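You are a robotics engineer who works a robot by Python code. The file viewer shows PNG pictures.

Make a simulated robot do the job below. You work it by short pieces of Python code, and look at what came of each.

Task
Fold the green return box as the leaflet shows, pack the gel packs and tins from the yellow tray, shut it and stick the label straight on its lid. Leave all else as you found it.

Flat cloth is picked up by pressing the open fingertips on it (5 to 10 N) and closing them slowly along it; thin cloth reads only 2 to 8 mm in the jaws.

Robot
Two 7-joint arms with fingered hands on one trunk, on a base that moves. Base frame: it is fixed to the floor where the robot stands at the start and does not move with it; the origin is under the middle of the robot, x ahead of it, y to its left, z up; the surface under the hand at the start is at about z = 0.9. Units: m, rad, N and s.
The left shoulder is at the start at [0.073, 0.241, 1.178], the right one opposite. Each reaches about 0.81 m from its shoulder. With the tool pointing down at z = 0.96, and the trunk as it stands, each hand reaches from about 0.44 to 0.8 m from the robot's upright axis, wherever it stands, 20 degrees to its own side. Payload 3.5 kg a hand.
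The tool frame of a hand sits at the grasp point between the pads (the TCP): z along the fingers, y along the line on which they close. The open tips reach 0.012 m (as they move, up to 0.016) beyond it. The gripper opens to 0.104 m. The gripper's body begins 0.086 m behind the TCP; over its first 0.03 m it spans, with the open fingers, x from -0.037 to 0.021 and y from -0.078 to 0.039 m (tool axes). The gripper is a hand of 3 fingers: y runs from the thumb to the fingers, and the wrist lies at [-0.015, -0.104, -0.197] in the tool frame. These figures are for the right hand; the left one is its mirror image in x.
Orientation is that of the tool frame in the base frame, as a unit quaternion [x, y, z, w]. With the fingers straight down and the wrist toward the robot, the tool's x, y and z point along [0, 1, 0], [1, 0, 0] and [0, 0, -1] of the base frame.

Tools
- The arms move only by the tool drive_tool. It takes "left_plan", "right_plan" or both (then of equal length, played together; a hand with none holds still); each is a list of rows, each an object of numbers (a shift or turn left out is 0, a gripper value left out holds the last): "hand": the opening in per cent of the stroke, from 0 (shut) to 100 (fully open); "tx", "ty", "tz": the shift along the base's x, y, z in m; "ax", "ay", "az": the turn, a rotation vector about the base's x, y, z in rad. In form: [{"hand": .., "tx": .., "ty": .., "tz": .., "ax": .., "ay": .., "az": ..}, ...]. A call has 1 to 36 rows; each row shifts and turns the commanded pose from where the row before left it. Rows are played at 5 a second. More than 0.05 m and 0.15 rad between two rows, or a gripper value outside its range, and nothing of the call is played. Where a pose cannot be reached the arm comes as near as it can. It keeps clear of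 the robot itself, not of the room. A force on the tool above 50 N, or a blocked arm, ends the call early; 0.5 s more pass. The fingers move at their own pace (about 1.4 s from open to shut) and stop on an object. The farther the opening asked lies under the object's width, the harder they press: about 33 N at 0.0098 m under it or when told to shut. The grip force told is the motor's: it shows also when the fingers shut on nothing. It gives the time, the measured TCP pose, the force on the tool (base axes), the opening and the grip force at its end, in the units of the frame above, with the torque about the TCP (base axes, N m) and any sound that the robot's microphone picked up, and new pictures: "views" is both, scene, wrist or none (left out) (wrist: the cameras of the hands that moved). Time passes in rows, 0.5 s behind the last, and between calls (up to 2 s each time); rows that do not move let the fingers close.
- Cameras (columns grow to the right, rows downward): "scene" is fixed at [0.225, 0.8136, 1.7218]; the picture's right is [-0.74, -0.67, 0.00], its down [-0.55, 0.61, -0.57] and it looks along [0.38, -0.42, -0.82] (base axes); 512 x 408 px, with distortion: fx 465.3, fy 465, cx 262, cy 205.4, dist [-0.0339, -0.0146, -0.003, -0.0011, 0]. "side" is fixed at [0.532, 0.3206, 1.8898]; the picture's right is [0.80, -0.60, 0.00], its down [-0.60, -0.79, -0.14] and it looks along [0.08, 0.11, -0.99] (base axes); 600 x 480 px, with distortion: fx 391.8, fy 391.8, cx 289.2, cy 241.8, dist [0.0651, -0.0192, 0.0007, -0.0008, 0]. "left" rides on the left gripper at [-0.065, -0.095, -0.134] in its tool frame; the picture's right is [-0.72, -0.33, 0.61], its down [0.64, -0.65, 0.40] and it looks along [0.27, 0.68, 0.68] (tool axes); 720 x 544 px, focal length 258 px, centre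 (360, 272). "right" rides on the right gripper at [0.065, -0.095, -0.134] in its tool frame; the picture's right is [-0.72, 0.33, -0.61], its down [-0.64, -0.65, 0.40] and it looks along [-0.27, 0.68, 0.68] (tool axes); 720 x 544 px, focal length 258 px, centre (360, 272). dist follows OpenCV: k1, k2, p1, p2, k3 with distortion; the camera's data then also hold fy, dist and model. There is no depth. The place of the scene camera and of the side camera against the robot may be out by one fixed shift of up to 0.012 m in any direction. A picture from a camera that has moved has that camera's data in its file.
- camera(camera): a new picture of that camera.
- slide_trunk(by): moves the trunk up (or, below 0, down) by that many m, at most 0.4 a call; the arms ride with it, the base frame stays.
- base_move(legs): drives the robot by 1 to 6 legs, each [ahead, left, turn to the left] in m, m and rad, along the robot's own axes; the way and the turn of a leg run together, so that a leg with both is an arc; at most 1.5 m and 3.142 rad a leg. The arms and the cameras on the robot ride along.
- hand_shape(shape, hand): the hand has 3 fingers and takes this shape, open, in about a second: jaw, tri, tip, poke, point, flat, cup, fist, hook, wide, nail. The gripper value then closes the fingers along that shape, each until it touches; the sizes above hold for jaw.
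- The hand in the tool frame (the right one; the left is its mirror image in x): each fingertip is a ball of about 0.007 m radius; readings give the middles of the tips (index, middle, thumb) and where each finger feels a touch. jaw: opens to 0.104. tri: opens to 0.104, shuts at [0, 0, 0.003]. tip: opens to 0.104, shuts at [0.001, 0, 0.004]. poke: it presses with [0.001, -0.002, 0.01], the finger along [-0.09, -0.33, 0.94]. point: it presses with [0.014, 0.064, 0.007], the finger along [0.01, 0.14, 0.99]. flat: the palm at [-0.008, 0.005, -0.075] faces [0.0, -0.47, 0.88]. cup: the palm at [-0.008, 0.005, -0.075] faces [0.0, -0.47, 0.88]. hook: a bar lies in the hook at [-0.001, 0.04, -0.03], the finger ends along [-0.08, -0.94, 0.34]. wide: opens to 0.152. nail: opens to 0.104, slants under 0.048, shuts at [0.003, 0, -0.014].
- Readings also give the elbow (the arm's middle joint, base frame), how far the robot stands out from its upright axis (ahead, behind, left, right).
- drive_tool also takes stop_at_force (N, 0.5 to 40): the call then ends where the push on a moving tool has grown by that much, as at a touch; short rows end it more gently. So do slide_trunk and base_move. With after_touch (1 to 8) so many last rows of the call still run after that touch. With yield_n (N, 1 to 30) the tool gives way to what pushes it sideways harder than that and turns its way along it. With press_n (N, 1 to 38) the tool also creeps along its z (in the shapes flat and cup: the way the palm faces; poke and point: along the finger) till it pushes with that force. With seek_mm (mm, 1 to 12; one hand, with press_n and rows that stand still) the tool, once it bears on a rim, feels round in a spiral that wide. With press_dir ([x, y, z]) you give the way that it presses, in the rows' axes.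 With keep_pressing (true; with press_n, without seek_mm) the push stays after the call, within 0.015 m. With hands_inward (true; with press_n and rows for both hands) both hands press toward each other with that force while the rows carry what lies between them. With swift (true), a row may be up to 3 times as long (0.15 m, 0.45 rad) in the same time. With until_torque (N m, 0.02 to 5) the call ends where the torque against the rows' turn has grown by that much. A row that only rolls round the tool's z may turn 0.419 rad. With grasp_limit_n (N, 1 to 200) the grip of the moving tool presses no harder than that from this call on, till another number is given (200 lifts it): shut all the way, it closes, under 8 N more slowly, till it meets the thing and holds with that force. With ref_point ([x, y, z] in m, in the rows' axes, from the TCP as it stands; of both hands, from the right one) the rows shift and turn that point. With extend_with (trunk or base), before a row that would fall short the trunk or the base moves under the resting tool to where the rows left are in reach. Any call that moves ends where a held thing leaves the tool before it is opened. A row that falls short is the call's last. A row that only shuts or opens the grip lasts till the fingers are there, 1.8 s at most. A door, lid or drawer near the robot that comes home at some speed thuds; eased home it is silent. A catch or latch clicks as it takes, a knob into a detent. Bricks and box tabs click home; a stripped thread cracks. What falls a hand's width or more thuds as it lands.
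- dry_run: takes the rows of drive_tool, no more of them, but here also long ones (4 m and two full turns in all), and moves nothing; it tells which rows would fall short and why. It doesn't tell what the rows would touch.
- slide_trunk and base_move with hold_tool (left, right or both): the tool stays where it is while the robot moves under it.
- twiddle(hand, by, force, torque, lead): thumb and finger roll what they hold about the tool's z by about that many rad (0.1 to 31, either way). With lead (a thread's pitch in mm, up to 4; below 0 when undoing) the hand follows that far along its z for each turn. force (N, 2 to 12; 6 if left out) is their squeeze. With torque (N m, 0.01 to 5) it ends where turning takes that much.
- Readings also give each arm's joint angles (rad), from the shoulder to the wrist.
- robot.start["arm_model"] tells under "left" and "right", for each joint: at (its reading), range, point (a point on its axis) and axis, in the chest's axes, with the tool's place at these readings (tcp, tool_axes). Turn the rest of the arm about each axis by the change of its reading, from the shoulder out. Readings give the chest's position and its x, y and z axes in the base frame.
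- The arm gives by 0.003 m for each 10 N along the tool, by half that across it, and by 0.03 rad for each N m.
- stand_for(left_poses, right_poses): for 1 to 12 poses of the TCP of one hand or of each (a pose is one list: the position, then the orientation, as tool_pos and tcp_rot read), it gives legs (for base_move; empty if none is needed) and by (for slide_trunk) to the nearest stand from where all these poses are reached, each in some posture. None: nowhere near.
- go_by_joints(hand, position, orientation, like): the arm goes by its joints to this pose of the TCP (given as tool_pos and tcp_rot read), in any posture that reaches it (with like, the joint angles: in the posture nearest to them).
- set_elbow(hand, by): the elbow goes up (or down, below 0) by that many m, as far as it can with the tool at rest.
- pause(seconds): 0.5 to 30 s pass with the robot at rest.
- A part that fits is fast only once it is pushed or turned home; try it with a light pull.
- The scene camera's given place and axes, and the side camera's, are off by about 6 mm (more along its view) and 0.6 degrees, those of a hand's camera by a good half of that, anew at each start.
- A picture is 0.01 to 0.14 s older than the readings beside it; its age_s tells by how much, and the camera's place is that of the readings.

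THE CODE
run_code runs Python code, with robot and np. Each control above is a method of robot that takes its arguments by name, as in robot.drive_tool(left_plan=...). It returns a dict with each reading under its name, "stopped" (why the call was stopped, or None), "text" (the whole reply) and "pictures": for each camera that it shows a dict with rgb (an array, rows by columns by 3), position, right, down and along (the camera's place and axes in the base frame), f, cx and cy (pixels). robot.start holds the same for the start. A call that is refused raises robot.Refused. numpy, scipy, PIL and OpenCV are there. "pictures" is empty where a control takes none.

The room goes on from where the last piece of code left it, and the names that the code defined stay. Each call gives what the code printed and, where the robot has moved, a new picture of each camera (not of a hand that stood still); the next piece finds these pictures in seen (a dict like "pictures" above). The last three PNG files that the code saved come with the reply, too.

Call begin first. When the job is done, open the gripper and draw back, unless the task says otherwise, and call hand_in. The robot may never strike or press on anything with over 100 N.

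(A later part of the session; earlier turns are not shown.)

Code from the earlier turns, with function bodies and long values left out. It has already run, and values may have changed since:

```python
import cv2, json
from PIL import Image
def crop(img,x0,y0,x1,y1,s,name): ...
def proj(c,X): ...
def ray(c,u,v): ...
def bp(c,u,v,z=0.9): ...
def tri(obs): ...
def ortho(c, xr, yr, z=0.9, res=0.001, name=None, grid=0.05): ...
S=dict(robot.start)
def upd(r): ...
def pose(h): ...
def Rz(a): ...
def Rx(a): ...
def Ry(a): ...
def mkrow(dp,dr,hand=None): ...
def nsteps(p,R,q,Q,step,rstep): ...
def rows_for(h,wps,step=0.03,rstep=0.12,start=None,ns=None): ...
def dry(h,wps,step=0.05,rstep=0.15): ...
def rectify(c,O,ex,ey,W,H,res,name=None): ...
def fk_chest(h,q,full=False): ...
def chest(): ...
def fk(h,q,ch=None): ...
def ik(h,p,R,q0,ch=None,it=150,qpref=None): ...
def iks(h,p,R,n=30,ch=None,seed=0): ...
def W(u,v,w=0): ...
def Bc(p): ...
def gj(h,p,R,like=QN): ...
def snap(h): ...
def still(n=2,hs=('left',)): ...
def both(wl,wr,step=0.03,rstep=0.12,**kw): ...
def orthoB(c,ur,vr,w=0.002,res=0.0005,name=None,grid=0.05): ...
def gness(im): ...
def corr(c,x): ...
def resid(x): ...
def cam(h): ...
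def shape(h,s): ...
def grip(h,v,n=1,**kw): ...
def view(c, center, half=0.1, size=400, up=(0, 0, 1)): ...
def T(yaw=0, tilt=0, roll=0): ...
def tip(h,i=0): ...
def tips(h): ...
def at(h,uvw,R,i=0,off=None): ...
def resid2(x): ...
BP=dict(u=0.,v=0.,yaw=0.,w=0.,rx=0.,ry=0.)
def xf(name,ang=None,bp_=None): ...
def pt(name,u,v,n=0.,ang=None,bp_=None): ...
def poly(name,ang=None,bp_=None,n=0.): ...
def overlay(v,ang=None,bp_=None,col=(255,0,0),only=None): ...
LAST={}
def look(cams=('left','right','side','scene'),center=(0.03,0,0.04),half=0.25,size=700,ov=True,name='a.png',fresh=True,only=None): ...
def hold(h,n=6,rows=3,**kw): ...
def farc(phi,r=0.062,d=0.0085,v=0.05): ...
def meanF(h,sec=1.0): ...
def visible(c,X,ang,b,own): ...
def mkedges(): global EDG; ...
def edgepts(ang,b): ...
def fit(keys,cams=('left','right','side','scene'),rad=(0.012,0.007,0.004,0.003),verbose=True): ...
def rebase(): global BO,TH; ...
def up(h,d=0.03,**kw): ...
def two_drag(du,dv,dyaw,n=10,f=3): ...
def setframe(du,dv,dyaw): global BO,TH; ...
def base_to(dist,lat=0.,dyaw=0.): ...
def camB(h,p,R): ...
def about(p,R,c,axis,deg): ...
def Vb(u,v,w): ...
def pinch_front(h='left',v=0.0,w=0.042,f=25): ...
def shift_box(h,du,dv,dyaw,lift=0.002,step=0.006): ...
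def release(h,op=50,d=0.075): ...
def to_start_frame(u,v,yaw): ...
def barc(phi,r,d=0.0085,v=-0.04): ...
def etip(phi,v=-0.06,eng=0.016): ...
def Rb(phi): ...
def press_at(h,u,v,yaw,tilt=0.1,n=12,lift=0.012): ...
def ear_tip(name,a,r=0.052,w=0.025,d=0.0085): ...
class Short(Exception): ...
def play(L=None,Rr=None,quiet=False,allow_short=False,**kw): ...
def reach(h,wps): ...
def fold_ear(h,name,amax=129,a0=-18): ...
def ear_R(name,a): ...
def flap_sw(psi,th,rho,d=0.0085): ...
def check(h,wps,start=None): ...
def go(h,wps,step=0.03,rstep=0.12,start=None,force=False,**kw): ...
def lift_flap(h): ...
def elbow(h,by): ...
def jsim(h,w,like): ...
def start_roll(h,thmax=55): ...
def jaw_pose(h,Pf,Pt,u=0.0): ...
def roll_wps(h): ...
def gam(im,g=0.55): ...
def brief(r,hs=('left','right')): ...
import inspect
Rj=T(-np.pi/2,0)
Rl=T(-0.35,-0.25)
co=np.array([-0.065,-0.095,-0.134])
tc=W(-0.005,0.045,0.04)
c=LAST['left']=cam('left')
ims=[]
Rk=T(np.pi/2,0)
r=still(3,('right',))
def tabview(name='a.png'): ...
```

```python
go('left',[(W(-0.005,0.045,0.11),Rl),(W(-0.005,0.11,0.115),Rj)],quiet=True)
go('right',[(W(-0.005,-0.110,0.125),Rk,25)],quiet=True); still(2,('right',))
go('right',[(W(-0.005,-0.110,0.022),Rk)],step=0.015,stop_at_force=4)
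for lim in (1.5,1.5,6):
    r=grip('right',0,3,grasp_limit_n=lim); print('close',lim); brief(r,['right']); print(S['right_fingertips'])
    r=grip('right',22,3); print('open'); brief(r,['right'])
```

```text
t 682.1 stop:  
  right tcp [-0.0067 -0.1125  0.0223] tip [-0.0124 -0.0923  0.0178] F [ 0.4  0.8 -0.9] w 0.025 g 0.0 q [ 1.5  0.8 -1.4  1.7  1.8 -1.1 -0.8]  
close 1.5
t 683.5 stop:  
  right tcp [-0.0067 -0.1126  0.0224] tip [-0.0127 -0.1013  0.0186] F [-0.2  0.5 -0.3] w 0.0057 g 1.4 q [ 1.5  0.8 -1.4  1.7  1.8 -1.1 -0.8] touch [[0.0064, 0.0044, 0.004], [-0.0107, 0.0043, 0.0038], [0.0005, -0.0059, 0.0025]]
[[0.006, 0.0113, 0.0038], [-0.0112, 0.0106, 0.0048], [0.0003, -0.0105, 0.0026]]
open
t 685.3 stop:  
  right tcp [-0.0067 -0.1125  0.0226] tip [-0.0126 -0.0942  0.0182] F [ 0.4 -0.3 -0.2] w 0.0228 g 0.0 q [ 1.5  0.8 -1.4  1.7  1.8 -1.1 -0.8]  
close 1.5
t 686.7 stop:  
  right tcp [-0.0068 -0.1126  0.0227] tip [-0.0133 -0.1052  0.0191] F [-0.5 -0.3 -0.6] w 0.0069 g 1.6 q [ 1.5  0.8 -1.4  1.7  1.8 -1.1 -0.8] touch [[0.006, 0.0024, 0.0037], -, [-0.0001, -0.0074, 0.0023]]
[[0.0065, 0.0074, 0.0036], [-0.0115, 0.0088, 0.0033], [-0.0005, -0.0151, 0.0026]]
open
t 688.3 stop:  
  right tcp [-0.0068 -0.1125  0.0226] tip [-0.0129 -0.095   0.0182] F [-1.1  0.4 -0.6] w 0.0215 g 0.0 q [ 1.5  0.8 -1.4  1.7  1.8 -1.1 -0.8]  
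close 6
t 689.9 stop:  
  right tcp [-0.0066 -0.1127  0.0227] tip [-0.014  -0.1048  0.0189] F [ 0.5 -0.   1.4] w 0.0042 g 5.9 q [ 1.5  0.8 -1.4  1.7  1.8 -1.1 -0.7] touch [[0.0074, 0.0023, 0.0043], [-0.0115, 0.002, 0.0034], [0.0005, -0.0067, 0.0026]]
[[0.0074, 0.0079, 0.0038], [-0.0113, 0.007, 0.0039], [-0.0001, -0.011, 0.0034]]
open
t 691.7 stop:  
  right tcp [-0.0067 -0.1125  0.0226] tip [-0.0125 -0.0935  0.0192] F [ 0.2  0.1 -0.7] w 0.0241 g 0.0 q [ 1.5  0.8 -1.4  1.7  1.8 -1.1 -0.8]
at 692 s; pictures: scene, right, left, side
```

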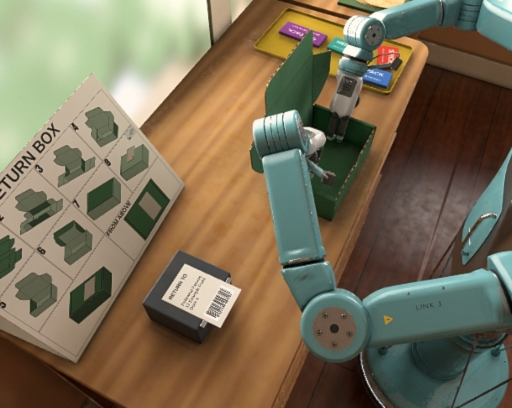

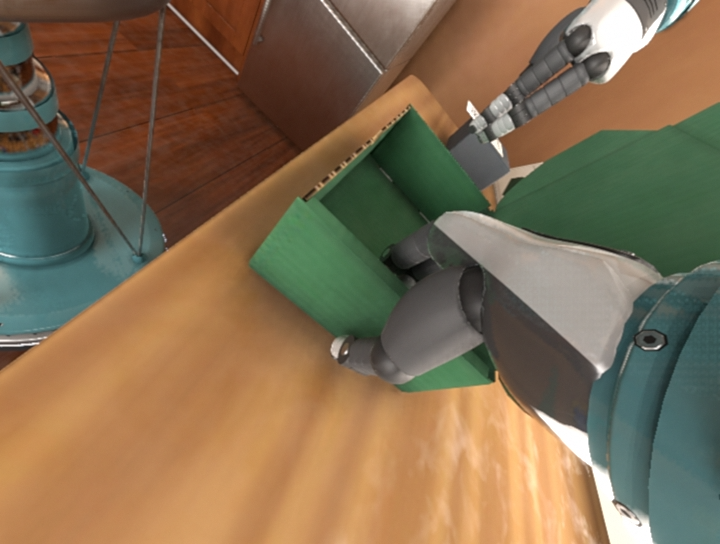

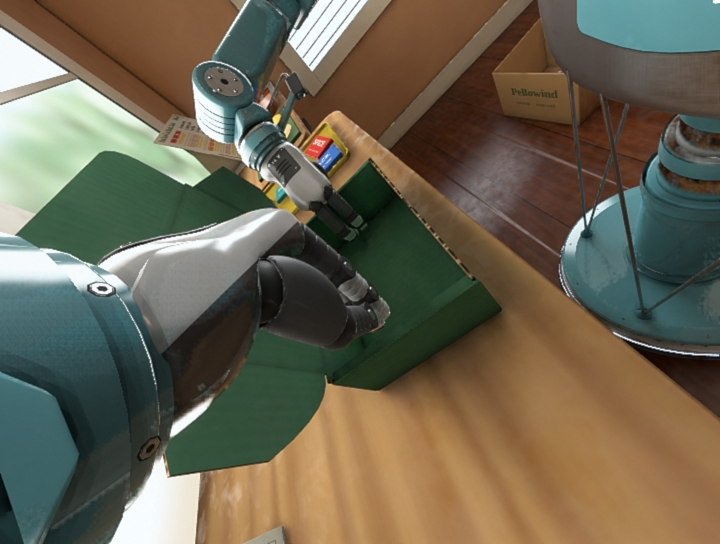

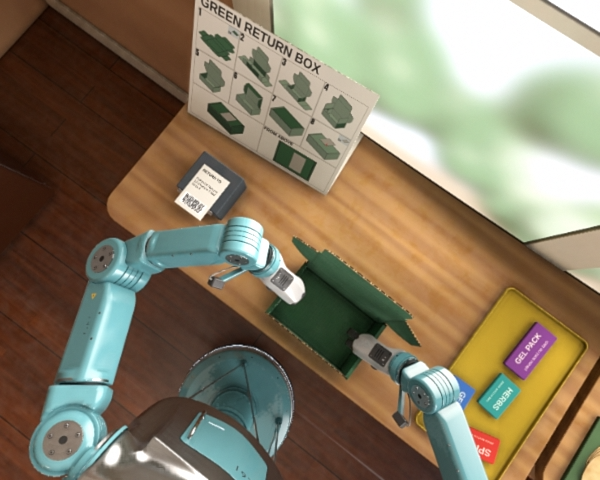

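```python
grip('right',30,1,grasp_limit_n=200); go('right',[(W(-0.005,-0.110,0.125),Rk)],quiet=True)
def toppress(h,v,ns,u=0.0):
    s=1 if h=='left' else -1; Rh=T(-s*np.pi/2,-0.1)
    go(h,[(W(u,s*0.12,0.11),Rh,15)],quiet=True); still(3,(h,))
    off=np.mean(S[h+'_fingertips'][:2],axis=0)
    go(h,[at(h,(u,v,0.086),Rh,off=off)],quiet=True)
    for n in ns:
        r=hold(h,n,rows=6,quiet=True); print('n',n,'tips',tips(h)[:2].round(4).tolist()); brief(r,[h])
toppress('right',-0.1115,[3])
up('right',0.04,quiet=True)
go('right',[(W(-0.03,-0.17,0.15),T(1.3,0))],quiet=True)
toppress('left',0.109,[3,12,25])
look(ov=False,half=0.1,center=(0,0.1,0.04))
```

```text
n 3 tips [[-0.0101, -0.1115, 0.0821], [0.0069, -0.1103, 0.0823]]
t 697.0 stop:  
  right tcp [-0.0043 -0.1246  0.0879] tip [-0.0101 -0.1115  0.0821] F [-2.  -0.2  4.1] w 0.0145 g 0.0 q [ 1.7  0.7 -1.4  1.7  1.9 -1.2 -0.7] touch [[0.0083, 0.015, 0.0109], -, -]
n 3 tips [[-0.0077, 0.108, 0.0826], [0.0094, 0.1085, 0.0832]]
t 702.3 stop:  
  left tcp [-0.002   0.1224  0.0885] tip [-0.0077  0.108   0.0826] F [0.1 0.2 3. ] w 0.0163 g 0.1 q [ 1.3  0.6 -0.9  1.7  1.6 -1.5 -0.6] touch [[-0.0062, 0.0156, 0.0095], [0.0102, 0.0155, 0.0094], -]
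t 704.0 stop:  ['heard: click, click']
  left tcp [-0.0021  0.1198  0.0866] tip [-0.0078  0.106   0.0812] F [-0.8 -0.6 12.2] w 0.0157 g 0.1 q [ 1.3  0.6 -0.9  1.7  1.6 -1.5 -0.6] touch [[-0.0059, 0.0129, 0.0106], [0.0075, 0.0122, 0.0109], -]
n 12 tips [[-0.0078, 0.106, 0.0812], [0.0083, 0.1062, 0.0821]]
t 704.0 stop:  ['heard: click, click']
  left tcp [-0.0021  0.1198  0.0866] tip [-0.0078  0.106   0.0812] F [-0.8 -0.6 12.2] w 0.0157 g 0.1 q [ 1.3  0.6 -0.9  1.7  1.6 -1.5 -0.6] touch [[-0.0059, 0.0129, 0.0106], [0.0075, 0.0122, 0.0109], -]
n 25 tips [[-0.0073, 0.1055, 0.0776], [0.0094, 0.1095, 0.0815]]
t 705.7 stop:  
  left tcp [-0.0013  0.1206  0.0832] tip [-0.0073  0.1055  0.0776] F [-1.1 -1.4 26.6] w 0.0169 g 0.0 q [ 1.3  0.6 -0.9  1.7  1.6 -1.5 -0.6] touch [-, [0.0066, 0.0084, 0.0077], -]
at 706 s; pictures: scene, right, left, side, a.png
```

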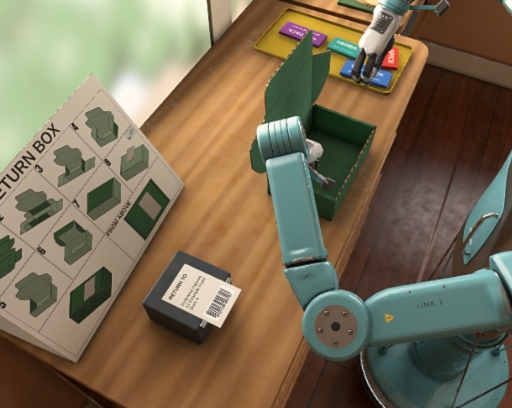

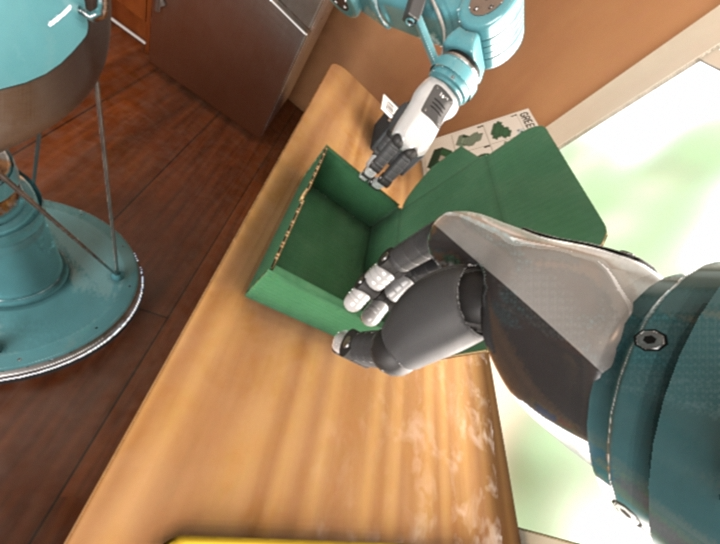

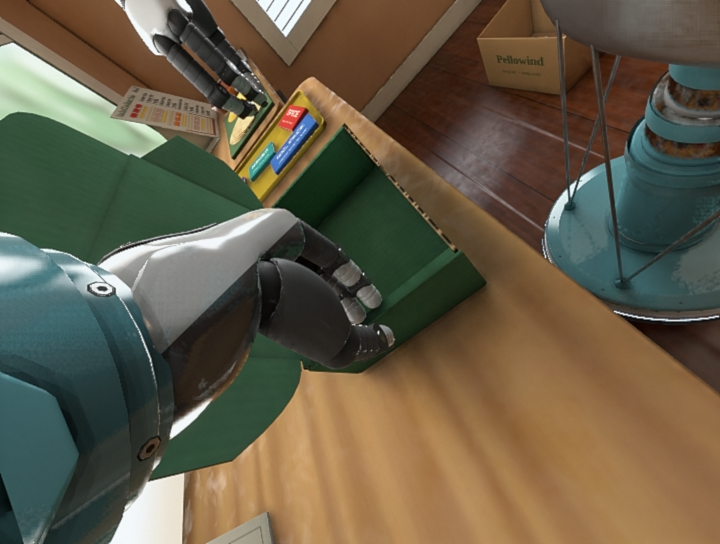

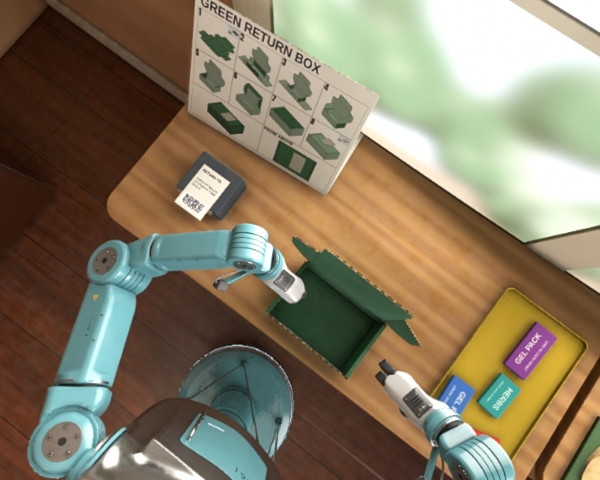

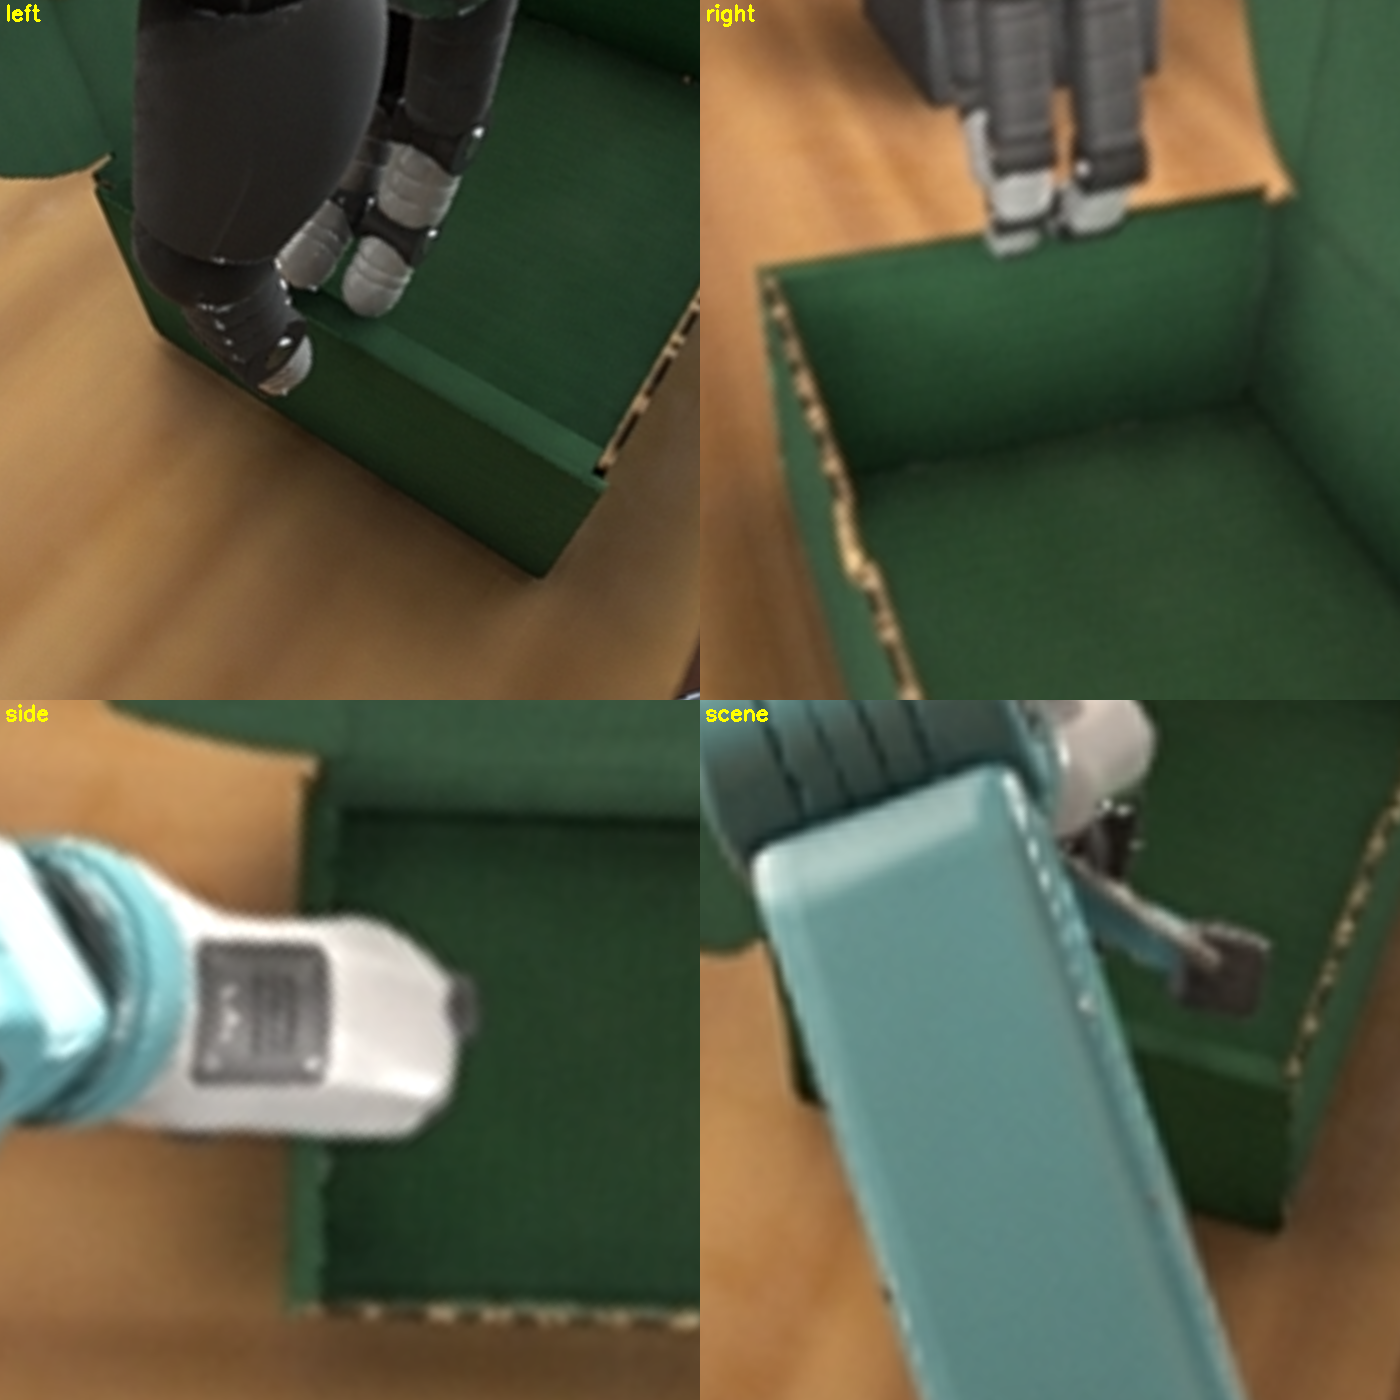

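```python
up('left',0.04,quiet=True)
toppress('right',-0.1135,[3,12,22])
up('right',0.04,quiet=True)
go('right',[(W(-0.03,-0.17,0.15),T(1.3,0))],quiet=True)
tabview()
```

```text
n 3 tips [[-0.0089, -0.1171, 0.0815], [0.0082, -0.1148, 0.0816]]
t 711.2 stop:  
  right tcp [-0.003  -0.1292  0.087 ] tip [-0.0089 -0.1171  0.0815] F [ 0.9 -1.   2.7] w 0.0144 g 0.1 q [ 1.6  0.8 -1.4  1.7  1.8 -1.3 -0.7] touch [[0.0023, 0.0143, 0.013], -, -]
n 12 tips [[-0.0099, -0.1165, 0.0816], [0.0085, -0.1148, 0.0811]]
t 712.7 stop:  
  right tcp [-0.0039 -0.1289  0.0867] tip [-0.0099 -0.1165  0.0816] F [-2.  -2.8 12.1] w 0.0143 g 0.1 q [ 1.6  0.8 -1.4  1.7  1.8 -1.2 -0.7] touch [[0.0029, 0.0146, 0.011], [-0.0101, 0.0144, 0.0096], -]
n 22 tips [[-0.0094, -0.1165, 0.0813], [0.007, -0.1149, 0.0824]]
t 714.4 stop:  
  right tcp [-0.0035 -0.1289  0.0863] tip [-0.0094 -0.1165  0.0813] F [-0.9 -6.  21.4] w 0.0144 g 0.0 q [ 1.6  0.8 -1.4  1.7  1.8 -1.2 -0.7] touch [[0.0014, 0.0147, 0.0103], [-0.0104, 0.0149, 0.0105], -]
[-0.0827  0.0052  0.1985]
at 722 s; pictures: scene, right, left, side, a.png
```

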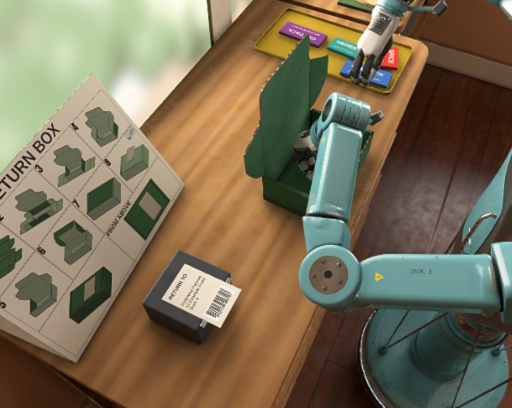

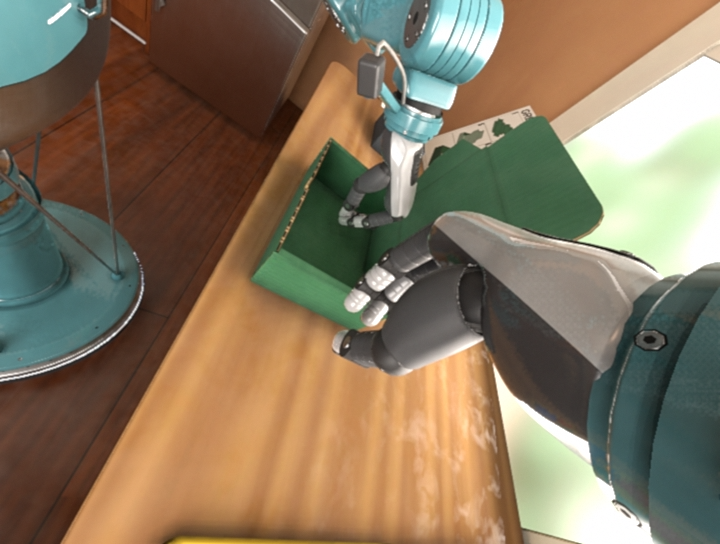

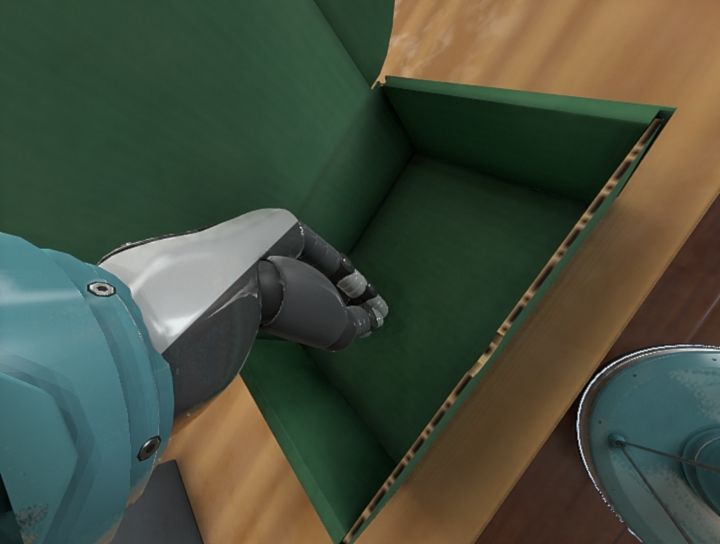

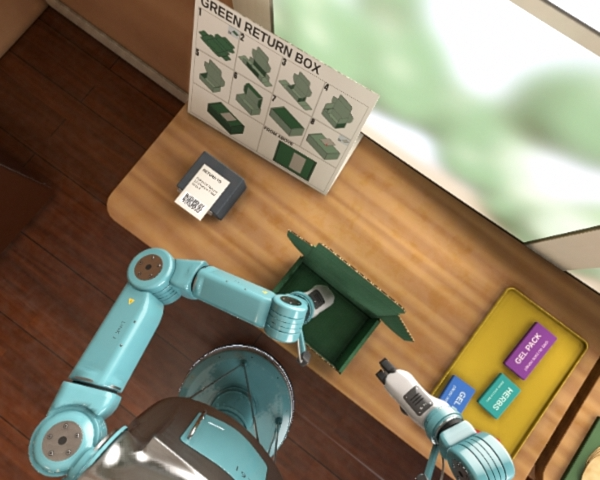

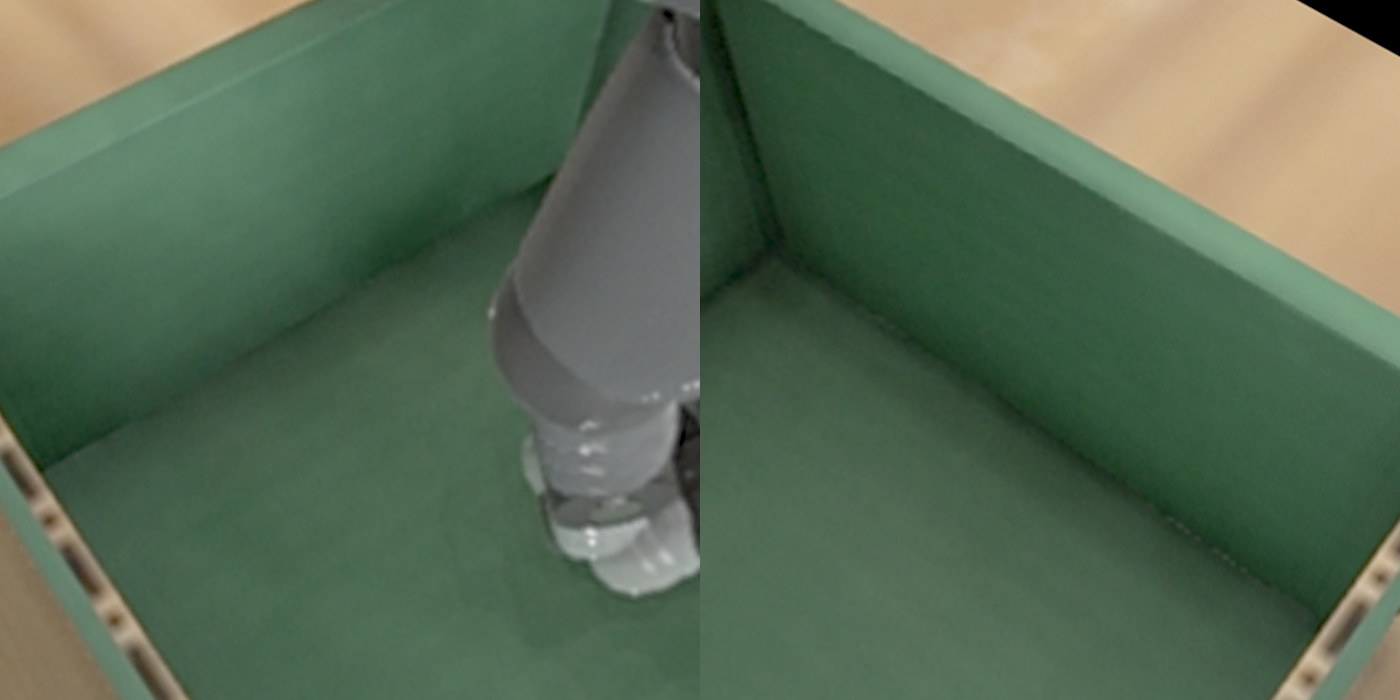

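```python
go('left',[(W(-0.01,0.045,0.11),Rl),(W(-0.06,0.15,0.16),T(-1.0,0))],quiet=True)
go('right',[(W(0.04,-0.34,0.17),T(0.3,-0.2),70)],quiet=True); still(3,('right',))
for h in ('left','right','side','scene'): LAST[h]=cam(h)
BP.update(v=0.015)
fit(['u','v','yaw','back','lid','wingR','wingL','tuck'],cams=('left','side','scene'))
look(fresh=False,cams=('left','side'),half=0.22)
a=orthoB(LAST['side'],(-0.1,0.42),(-0.58,-0.25),w=0.018,res=0.0006)
b=orthoB(LAST['right'],(-0.1,0.42),(-0.58,-0.25),w=0.018,res=0.0006)
c=orthoB(LAST['scene'],(-0.1,0.42),(-0.58,-0.25),w=0.018,res=0.0006)
Image.fromarray(np.hstack([a,b,c])).save('b.png')
```

```text
fit {'u': -0.001, 'v': 0.0161, 'yaw': -0.0403, 'back': 87.5, 'lid': -2.2, 'wingR': 14.4, 'wingL': -1.2, 'tuck': 1.5} n 920 med 0.45
at 728 s; pictures: scene, right, left, side, a.png, b.png
```

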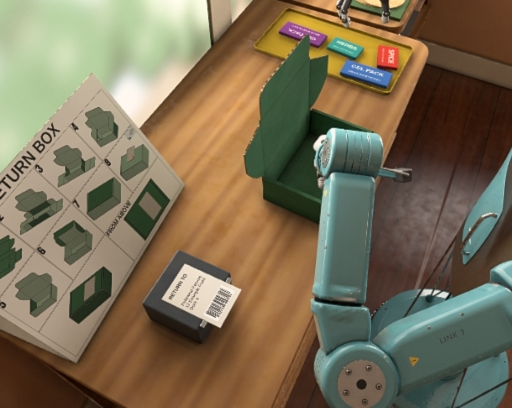

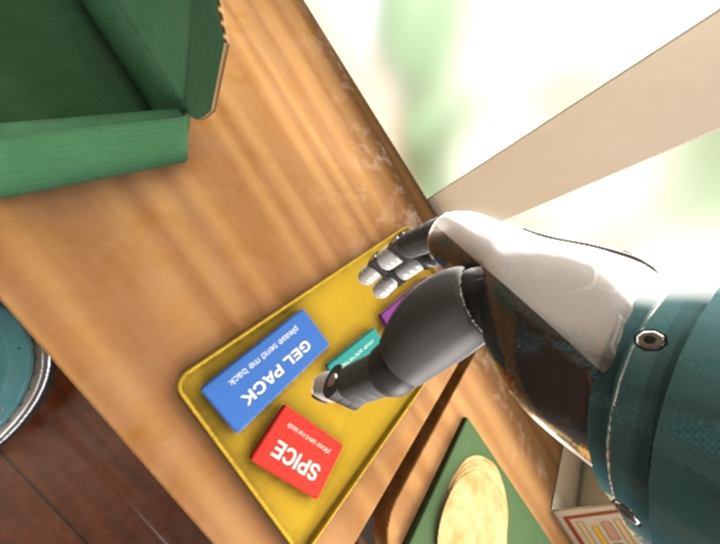

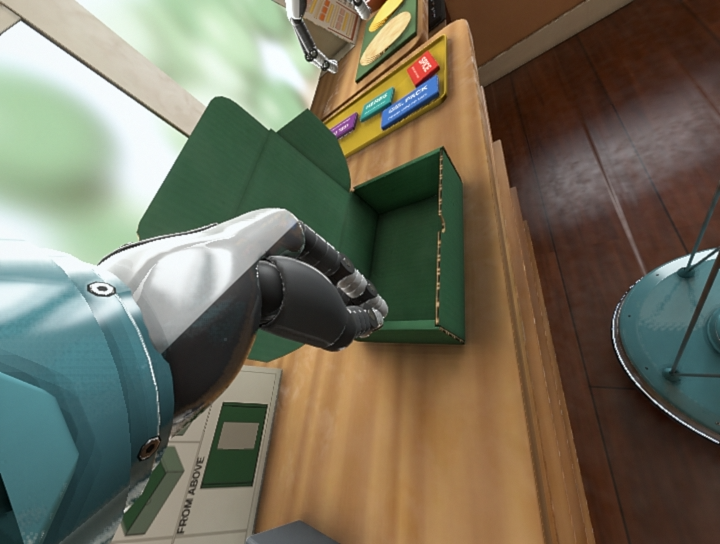

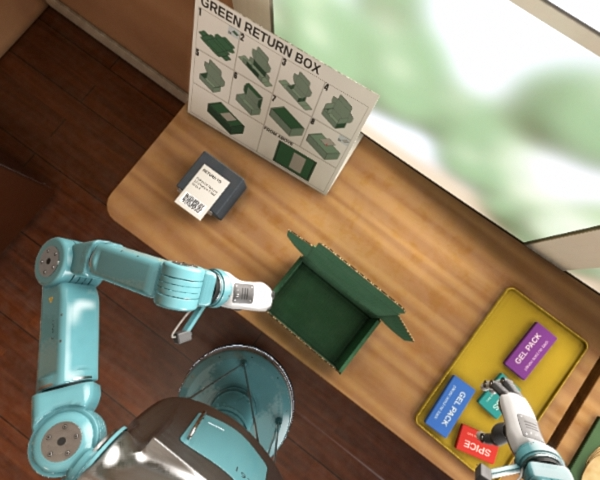

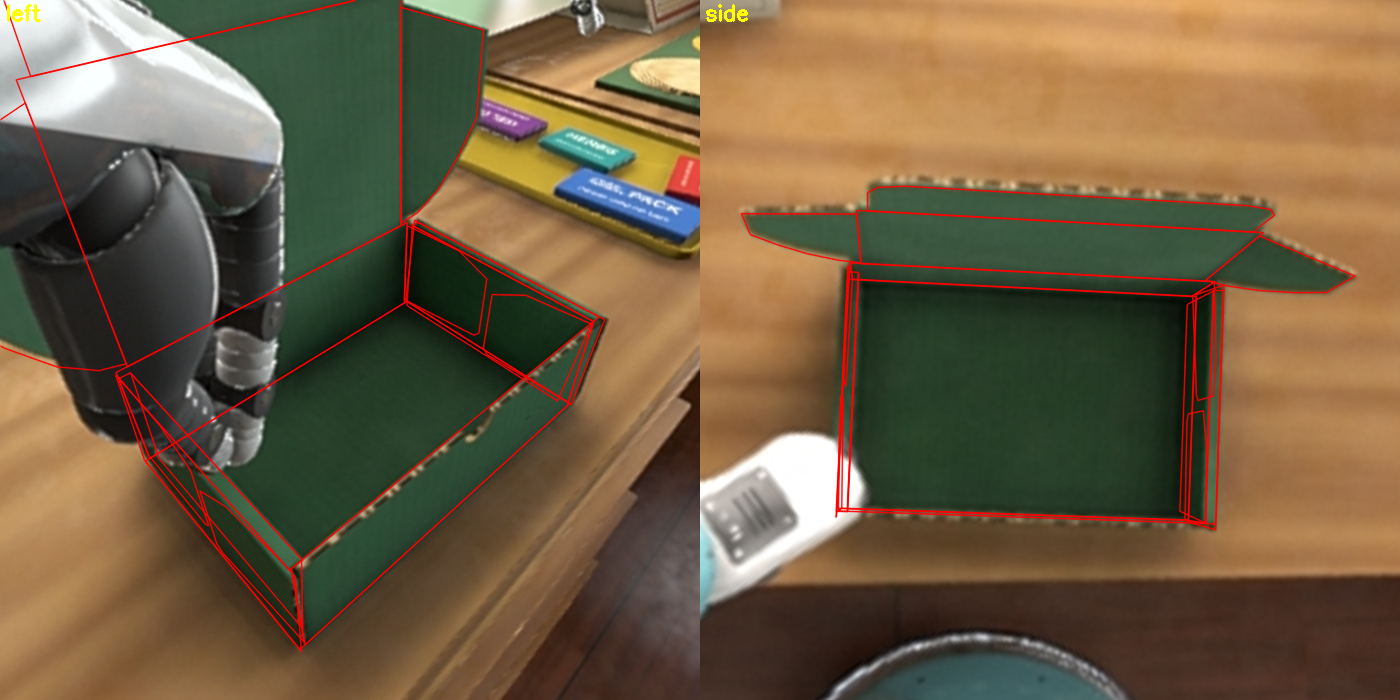

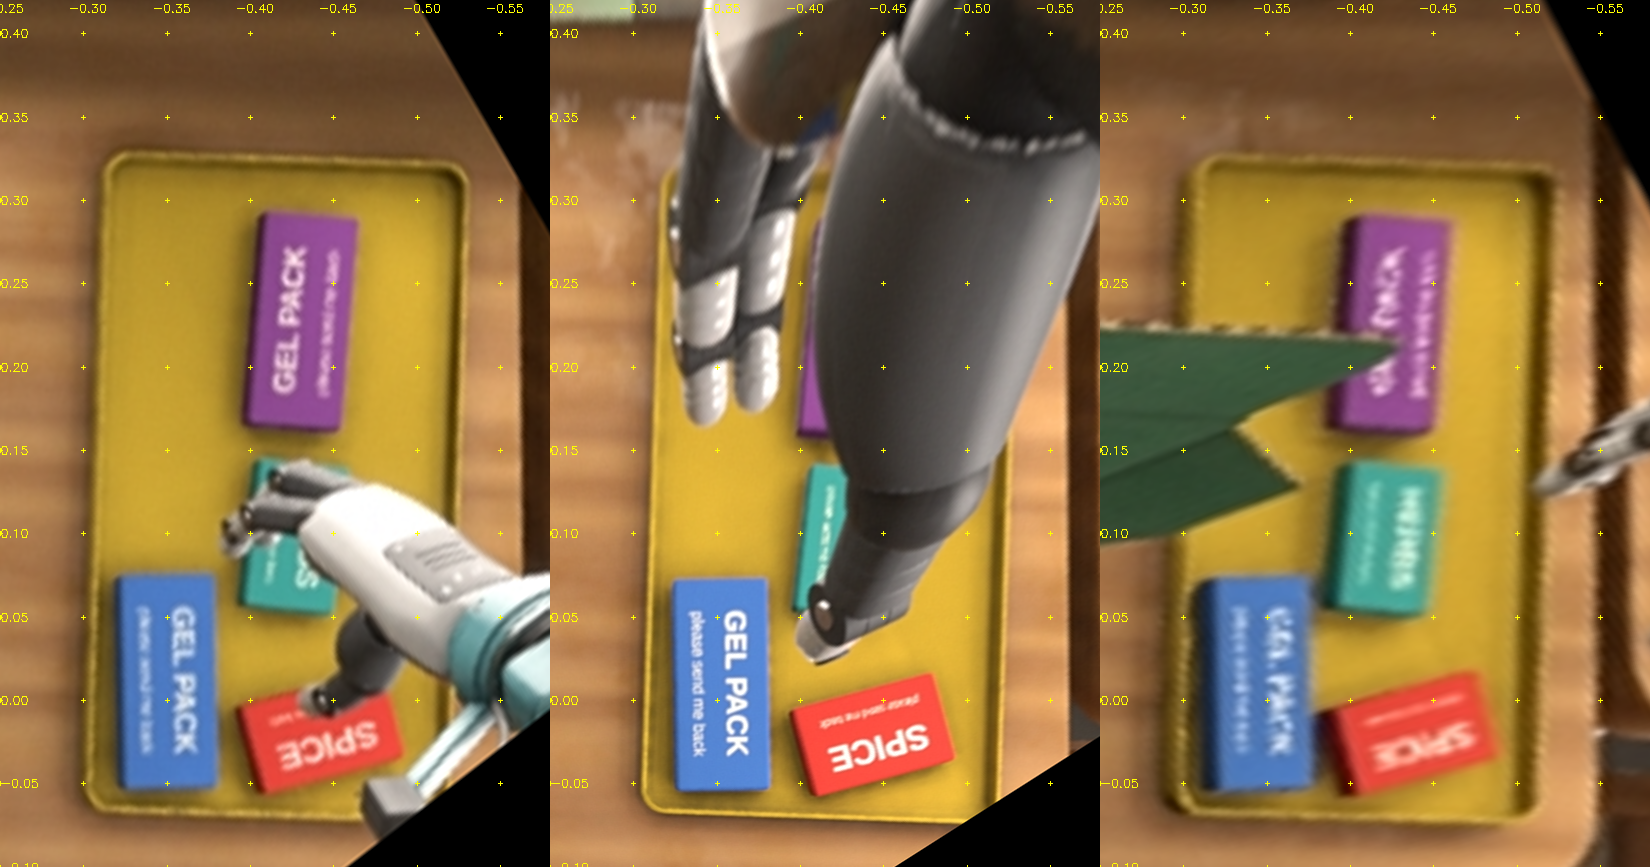

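```python
TV=[]
for p_,R_ in [(W(0.16,-0.33,0.12),T(0.2,-0.45)),(W(0.10,-0.25,0.07),T(0.0,-0.2))]:
    print(reach('right',[(p_,R_)]))
    go('right',[(p_,R_,0)],quiet=True); still(4,('right',))
    TV.append(cam('right'))
TV+= [cam('side'),cam('scene')]
Image.fromarray(np.hstack([TV[0]['rgb'],TV[1]['rgb']])).save('a.png')
Image.fromarray(np.hstack([orthoB(c,(-0.1,0.42),(-0.58,-0.25),w=0.015,res=0.0006) for c in TV[:3]])).save('b.png')
```

```text
[0.582]
[0.45]
at 733 s; pictures: scene, right, side, a.png, b.png
```

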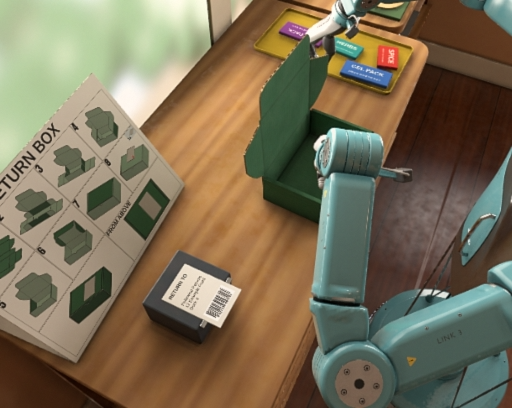

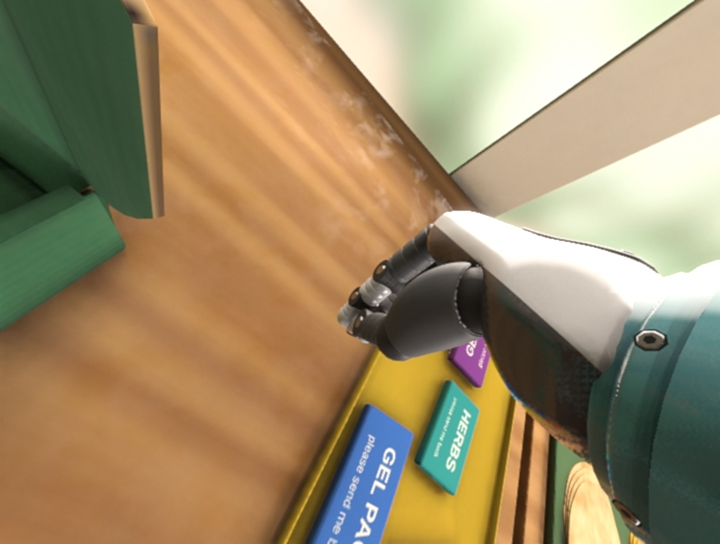

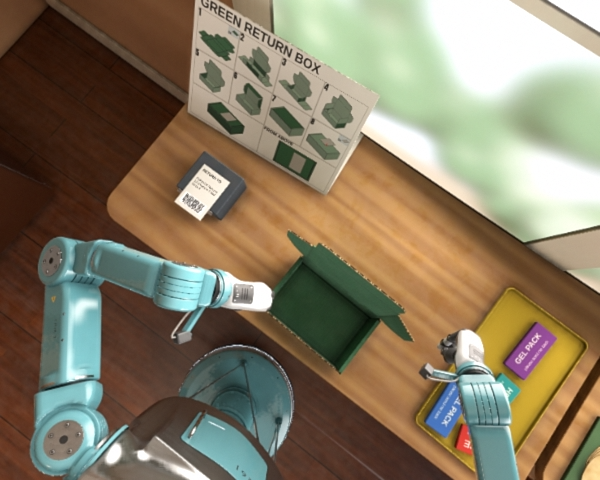

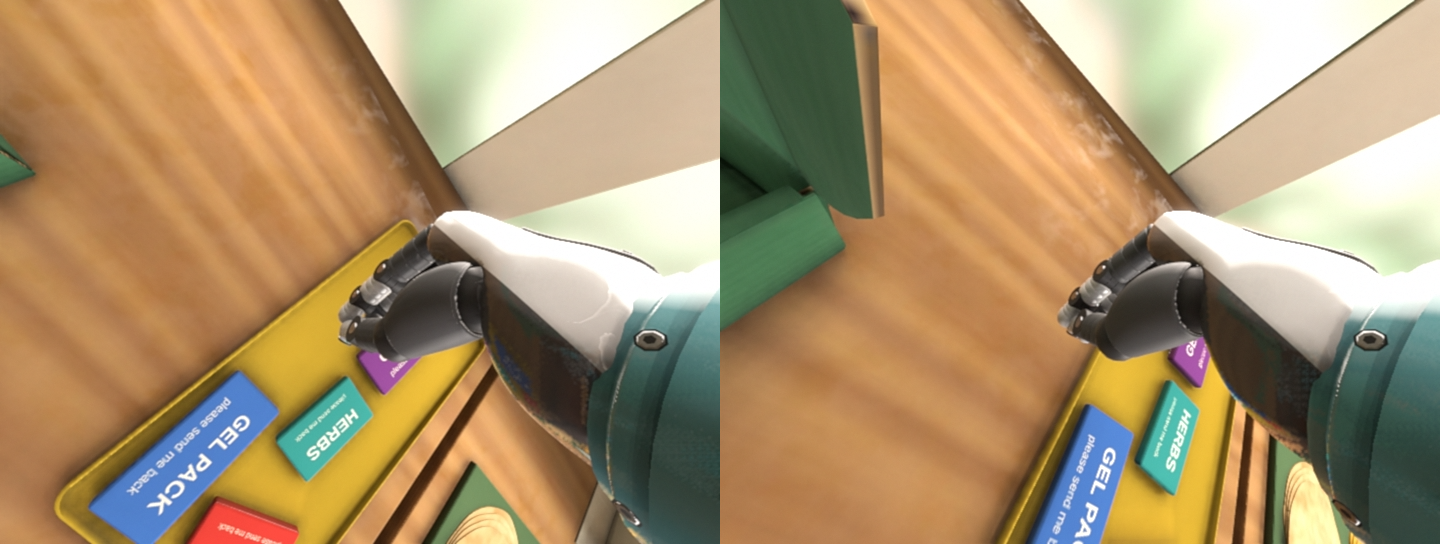

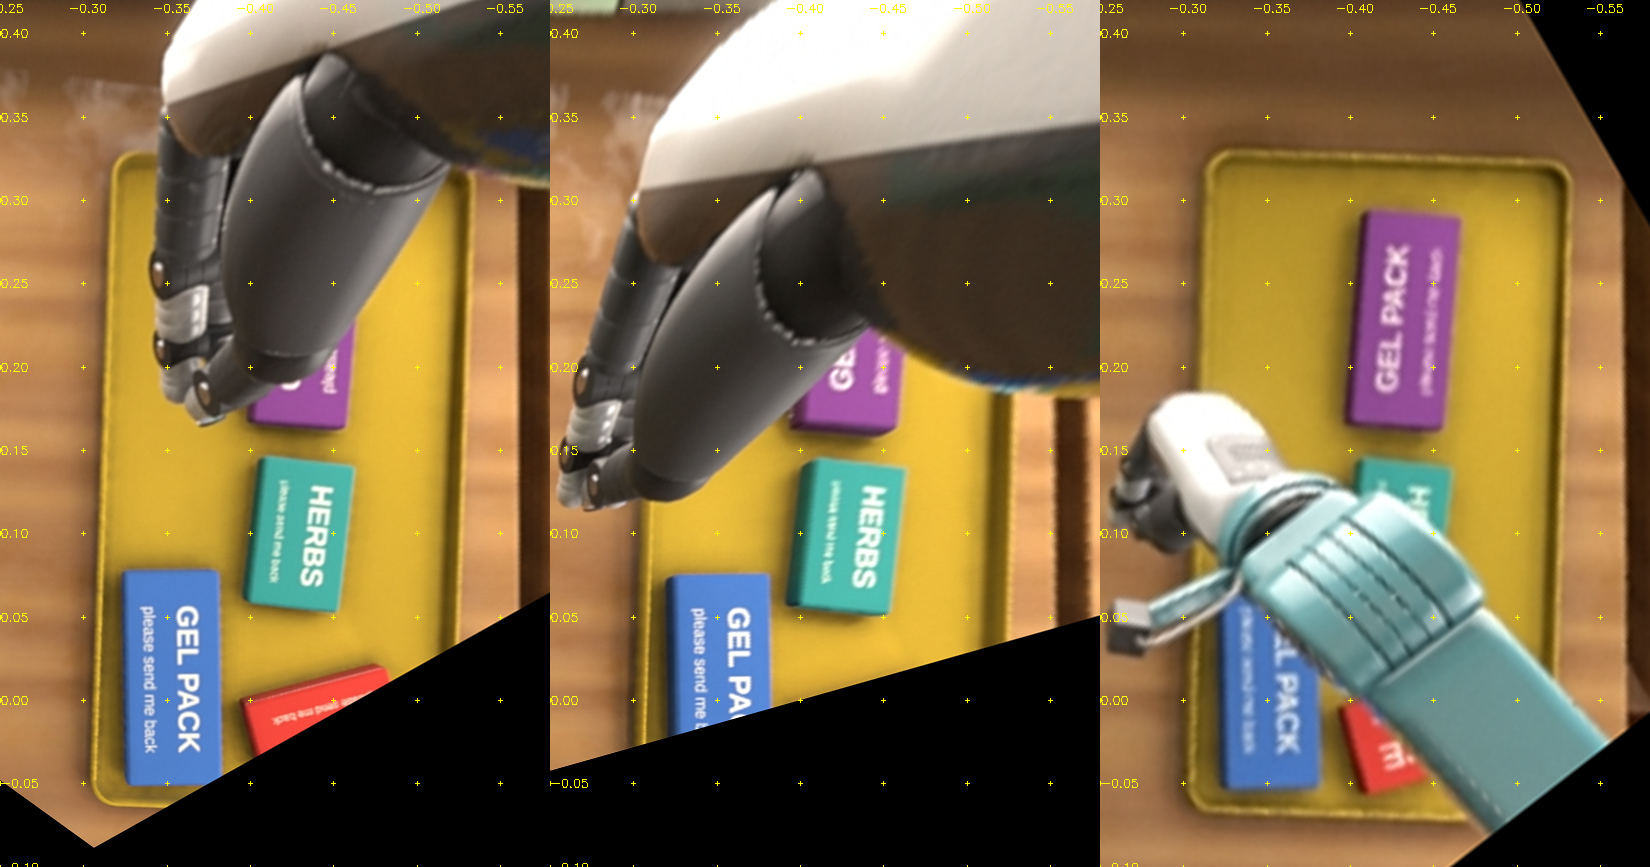

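```python
IT=dict(spice=(-0.021,-0.444,0.255),herbs=(0.0998,-0.429,np.pi/2-0.097),purple=(0.2285,-0.432,-0.068),blue=(0.012,-0.3528,np.pi/2+0.01))
def hover_view(h,u,v,w=0.015,half=0.09,name='a.png',cams=None):
    ims=[]
    for k in (cams or (h,'side')):
        c=LAST[k]=cam(k); res=0.0003
        im=orthoB(c,(u-half,u+half),(v-half,v+half),w=w,res=res,grid=0.02)
        for t in tips(h): cv2.circle(im,(int((v+half-t[1])/res),int((u+half-t[0])/res)),int(0.007/res),(255,0,255),1)
        ims.append(im)
    Image.fromarray(np.hstack(ims)).save(name)
u,v,y=IT['spice']
go('right',[(W(0.08,-0.33,0.10),T(0.1,-0.1)),(W(u,v,0.07),T(y,0),64)],quiet=True); still(3,('right',))
go('right',[(W(u,v,0.035),T(y,0))]); 
hover_view('right',u,v)
```

```text
t 737.0 stop:  
  right tcp [-0.0207 -0.4456  0.0346] tip [ 0.0161 -0.4295  0.0303] F [ 0.   0.8 -1.2] w 0.0647 g 0.1 q [ 1.5  1.6 -1.5  1.9  1.5 -0.8  0. ]
at 737 s; pictures: scene, right, side, a.png
```

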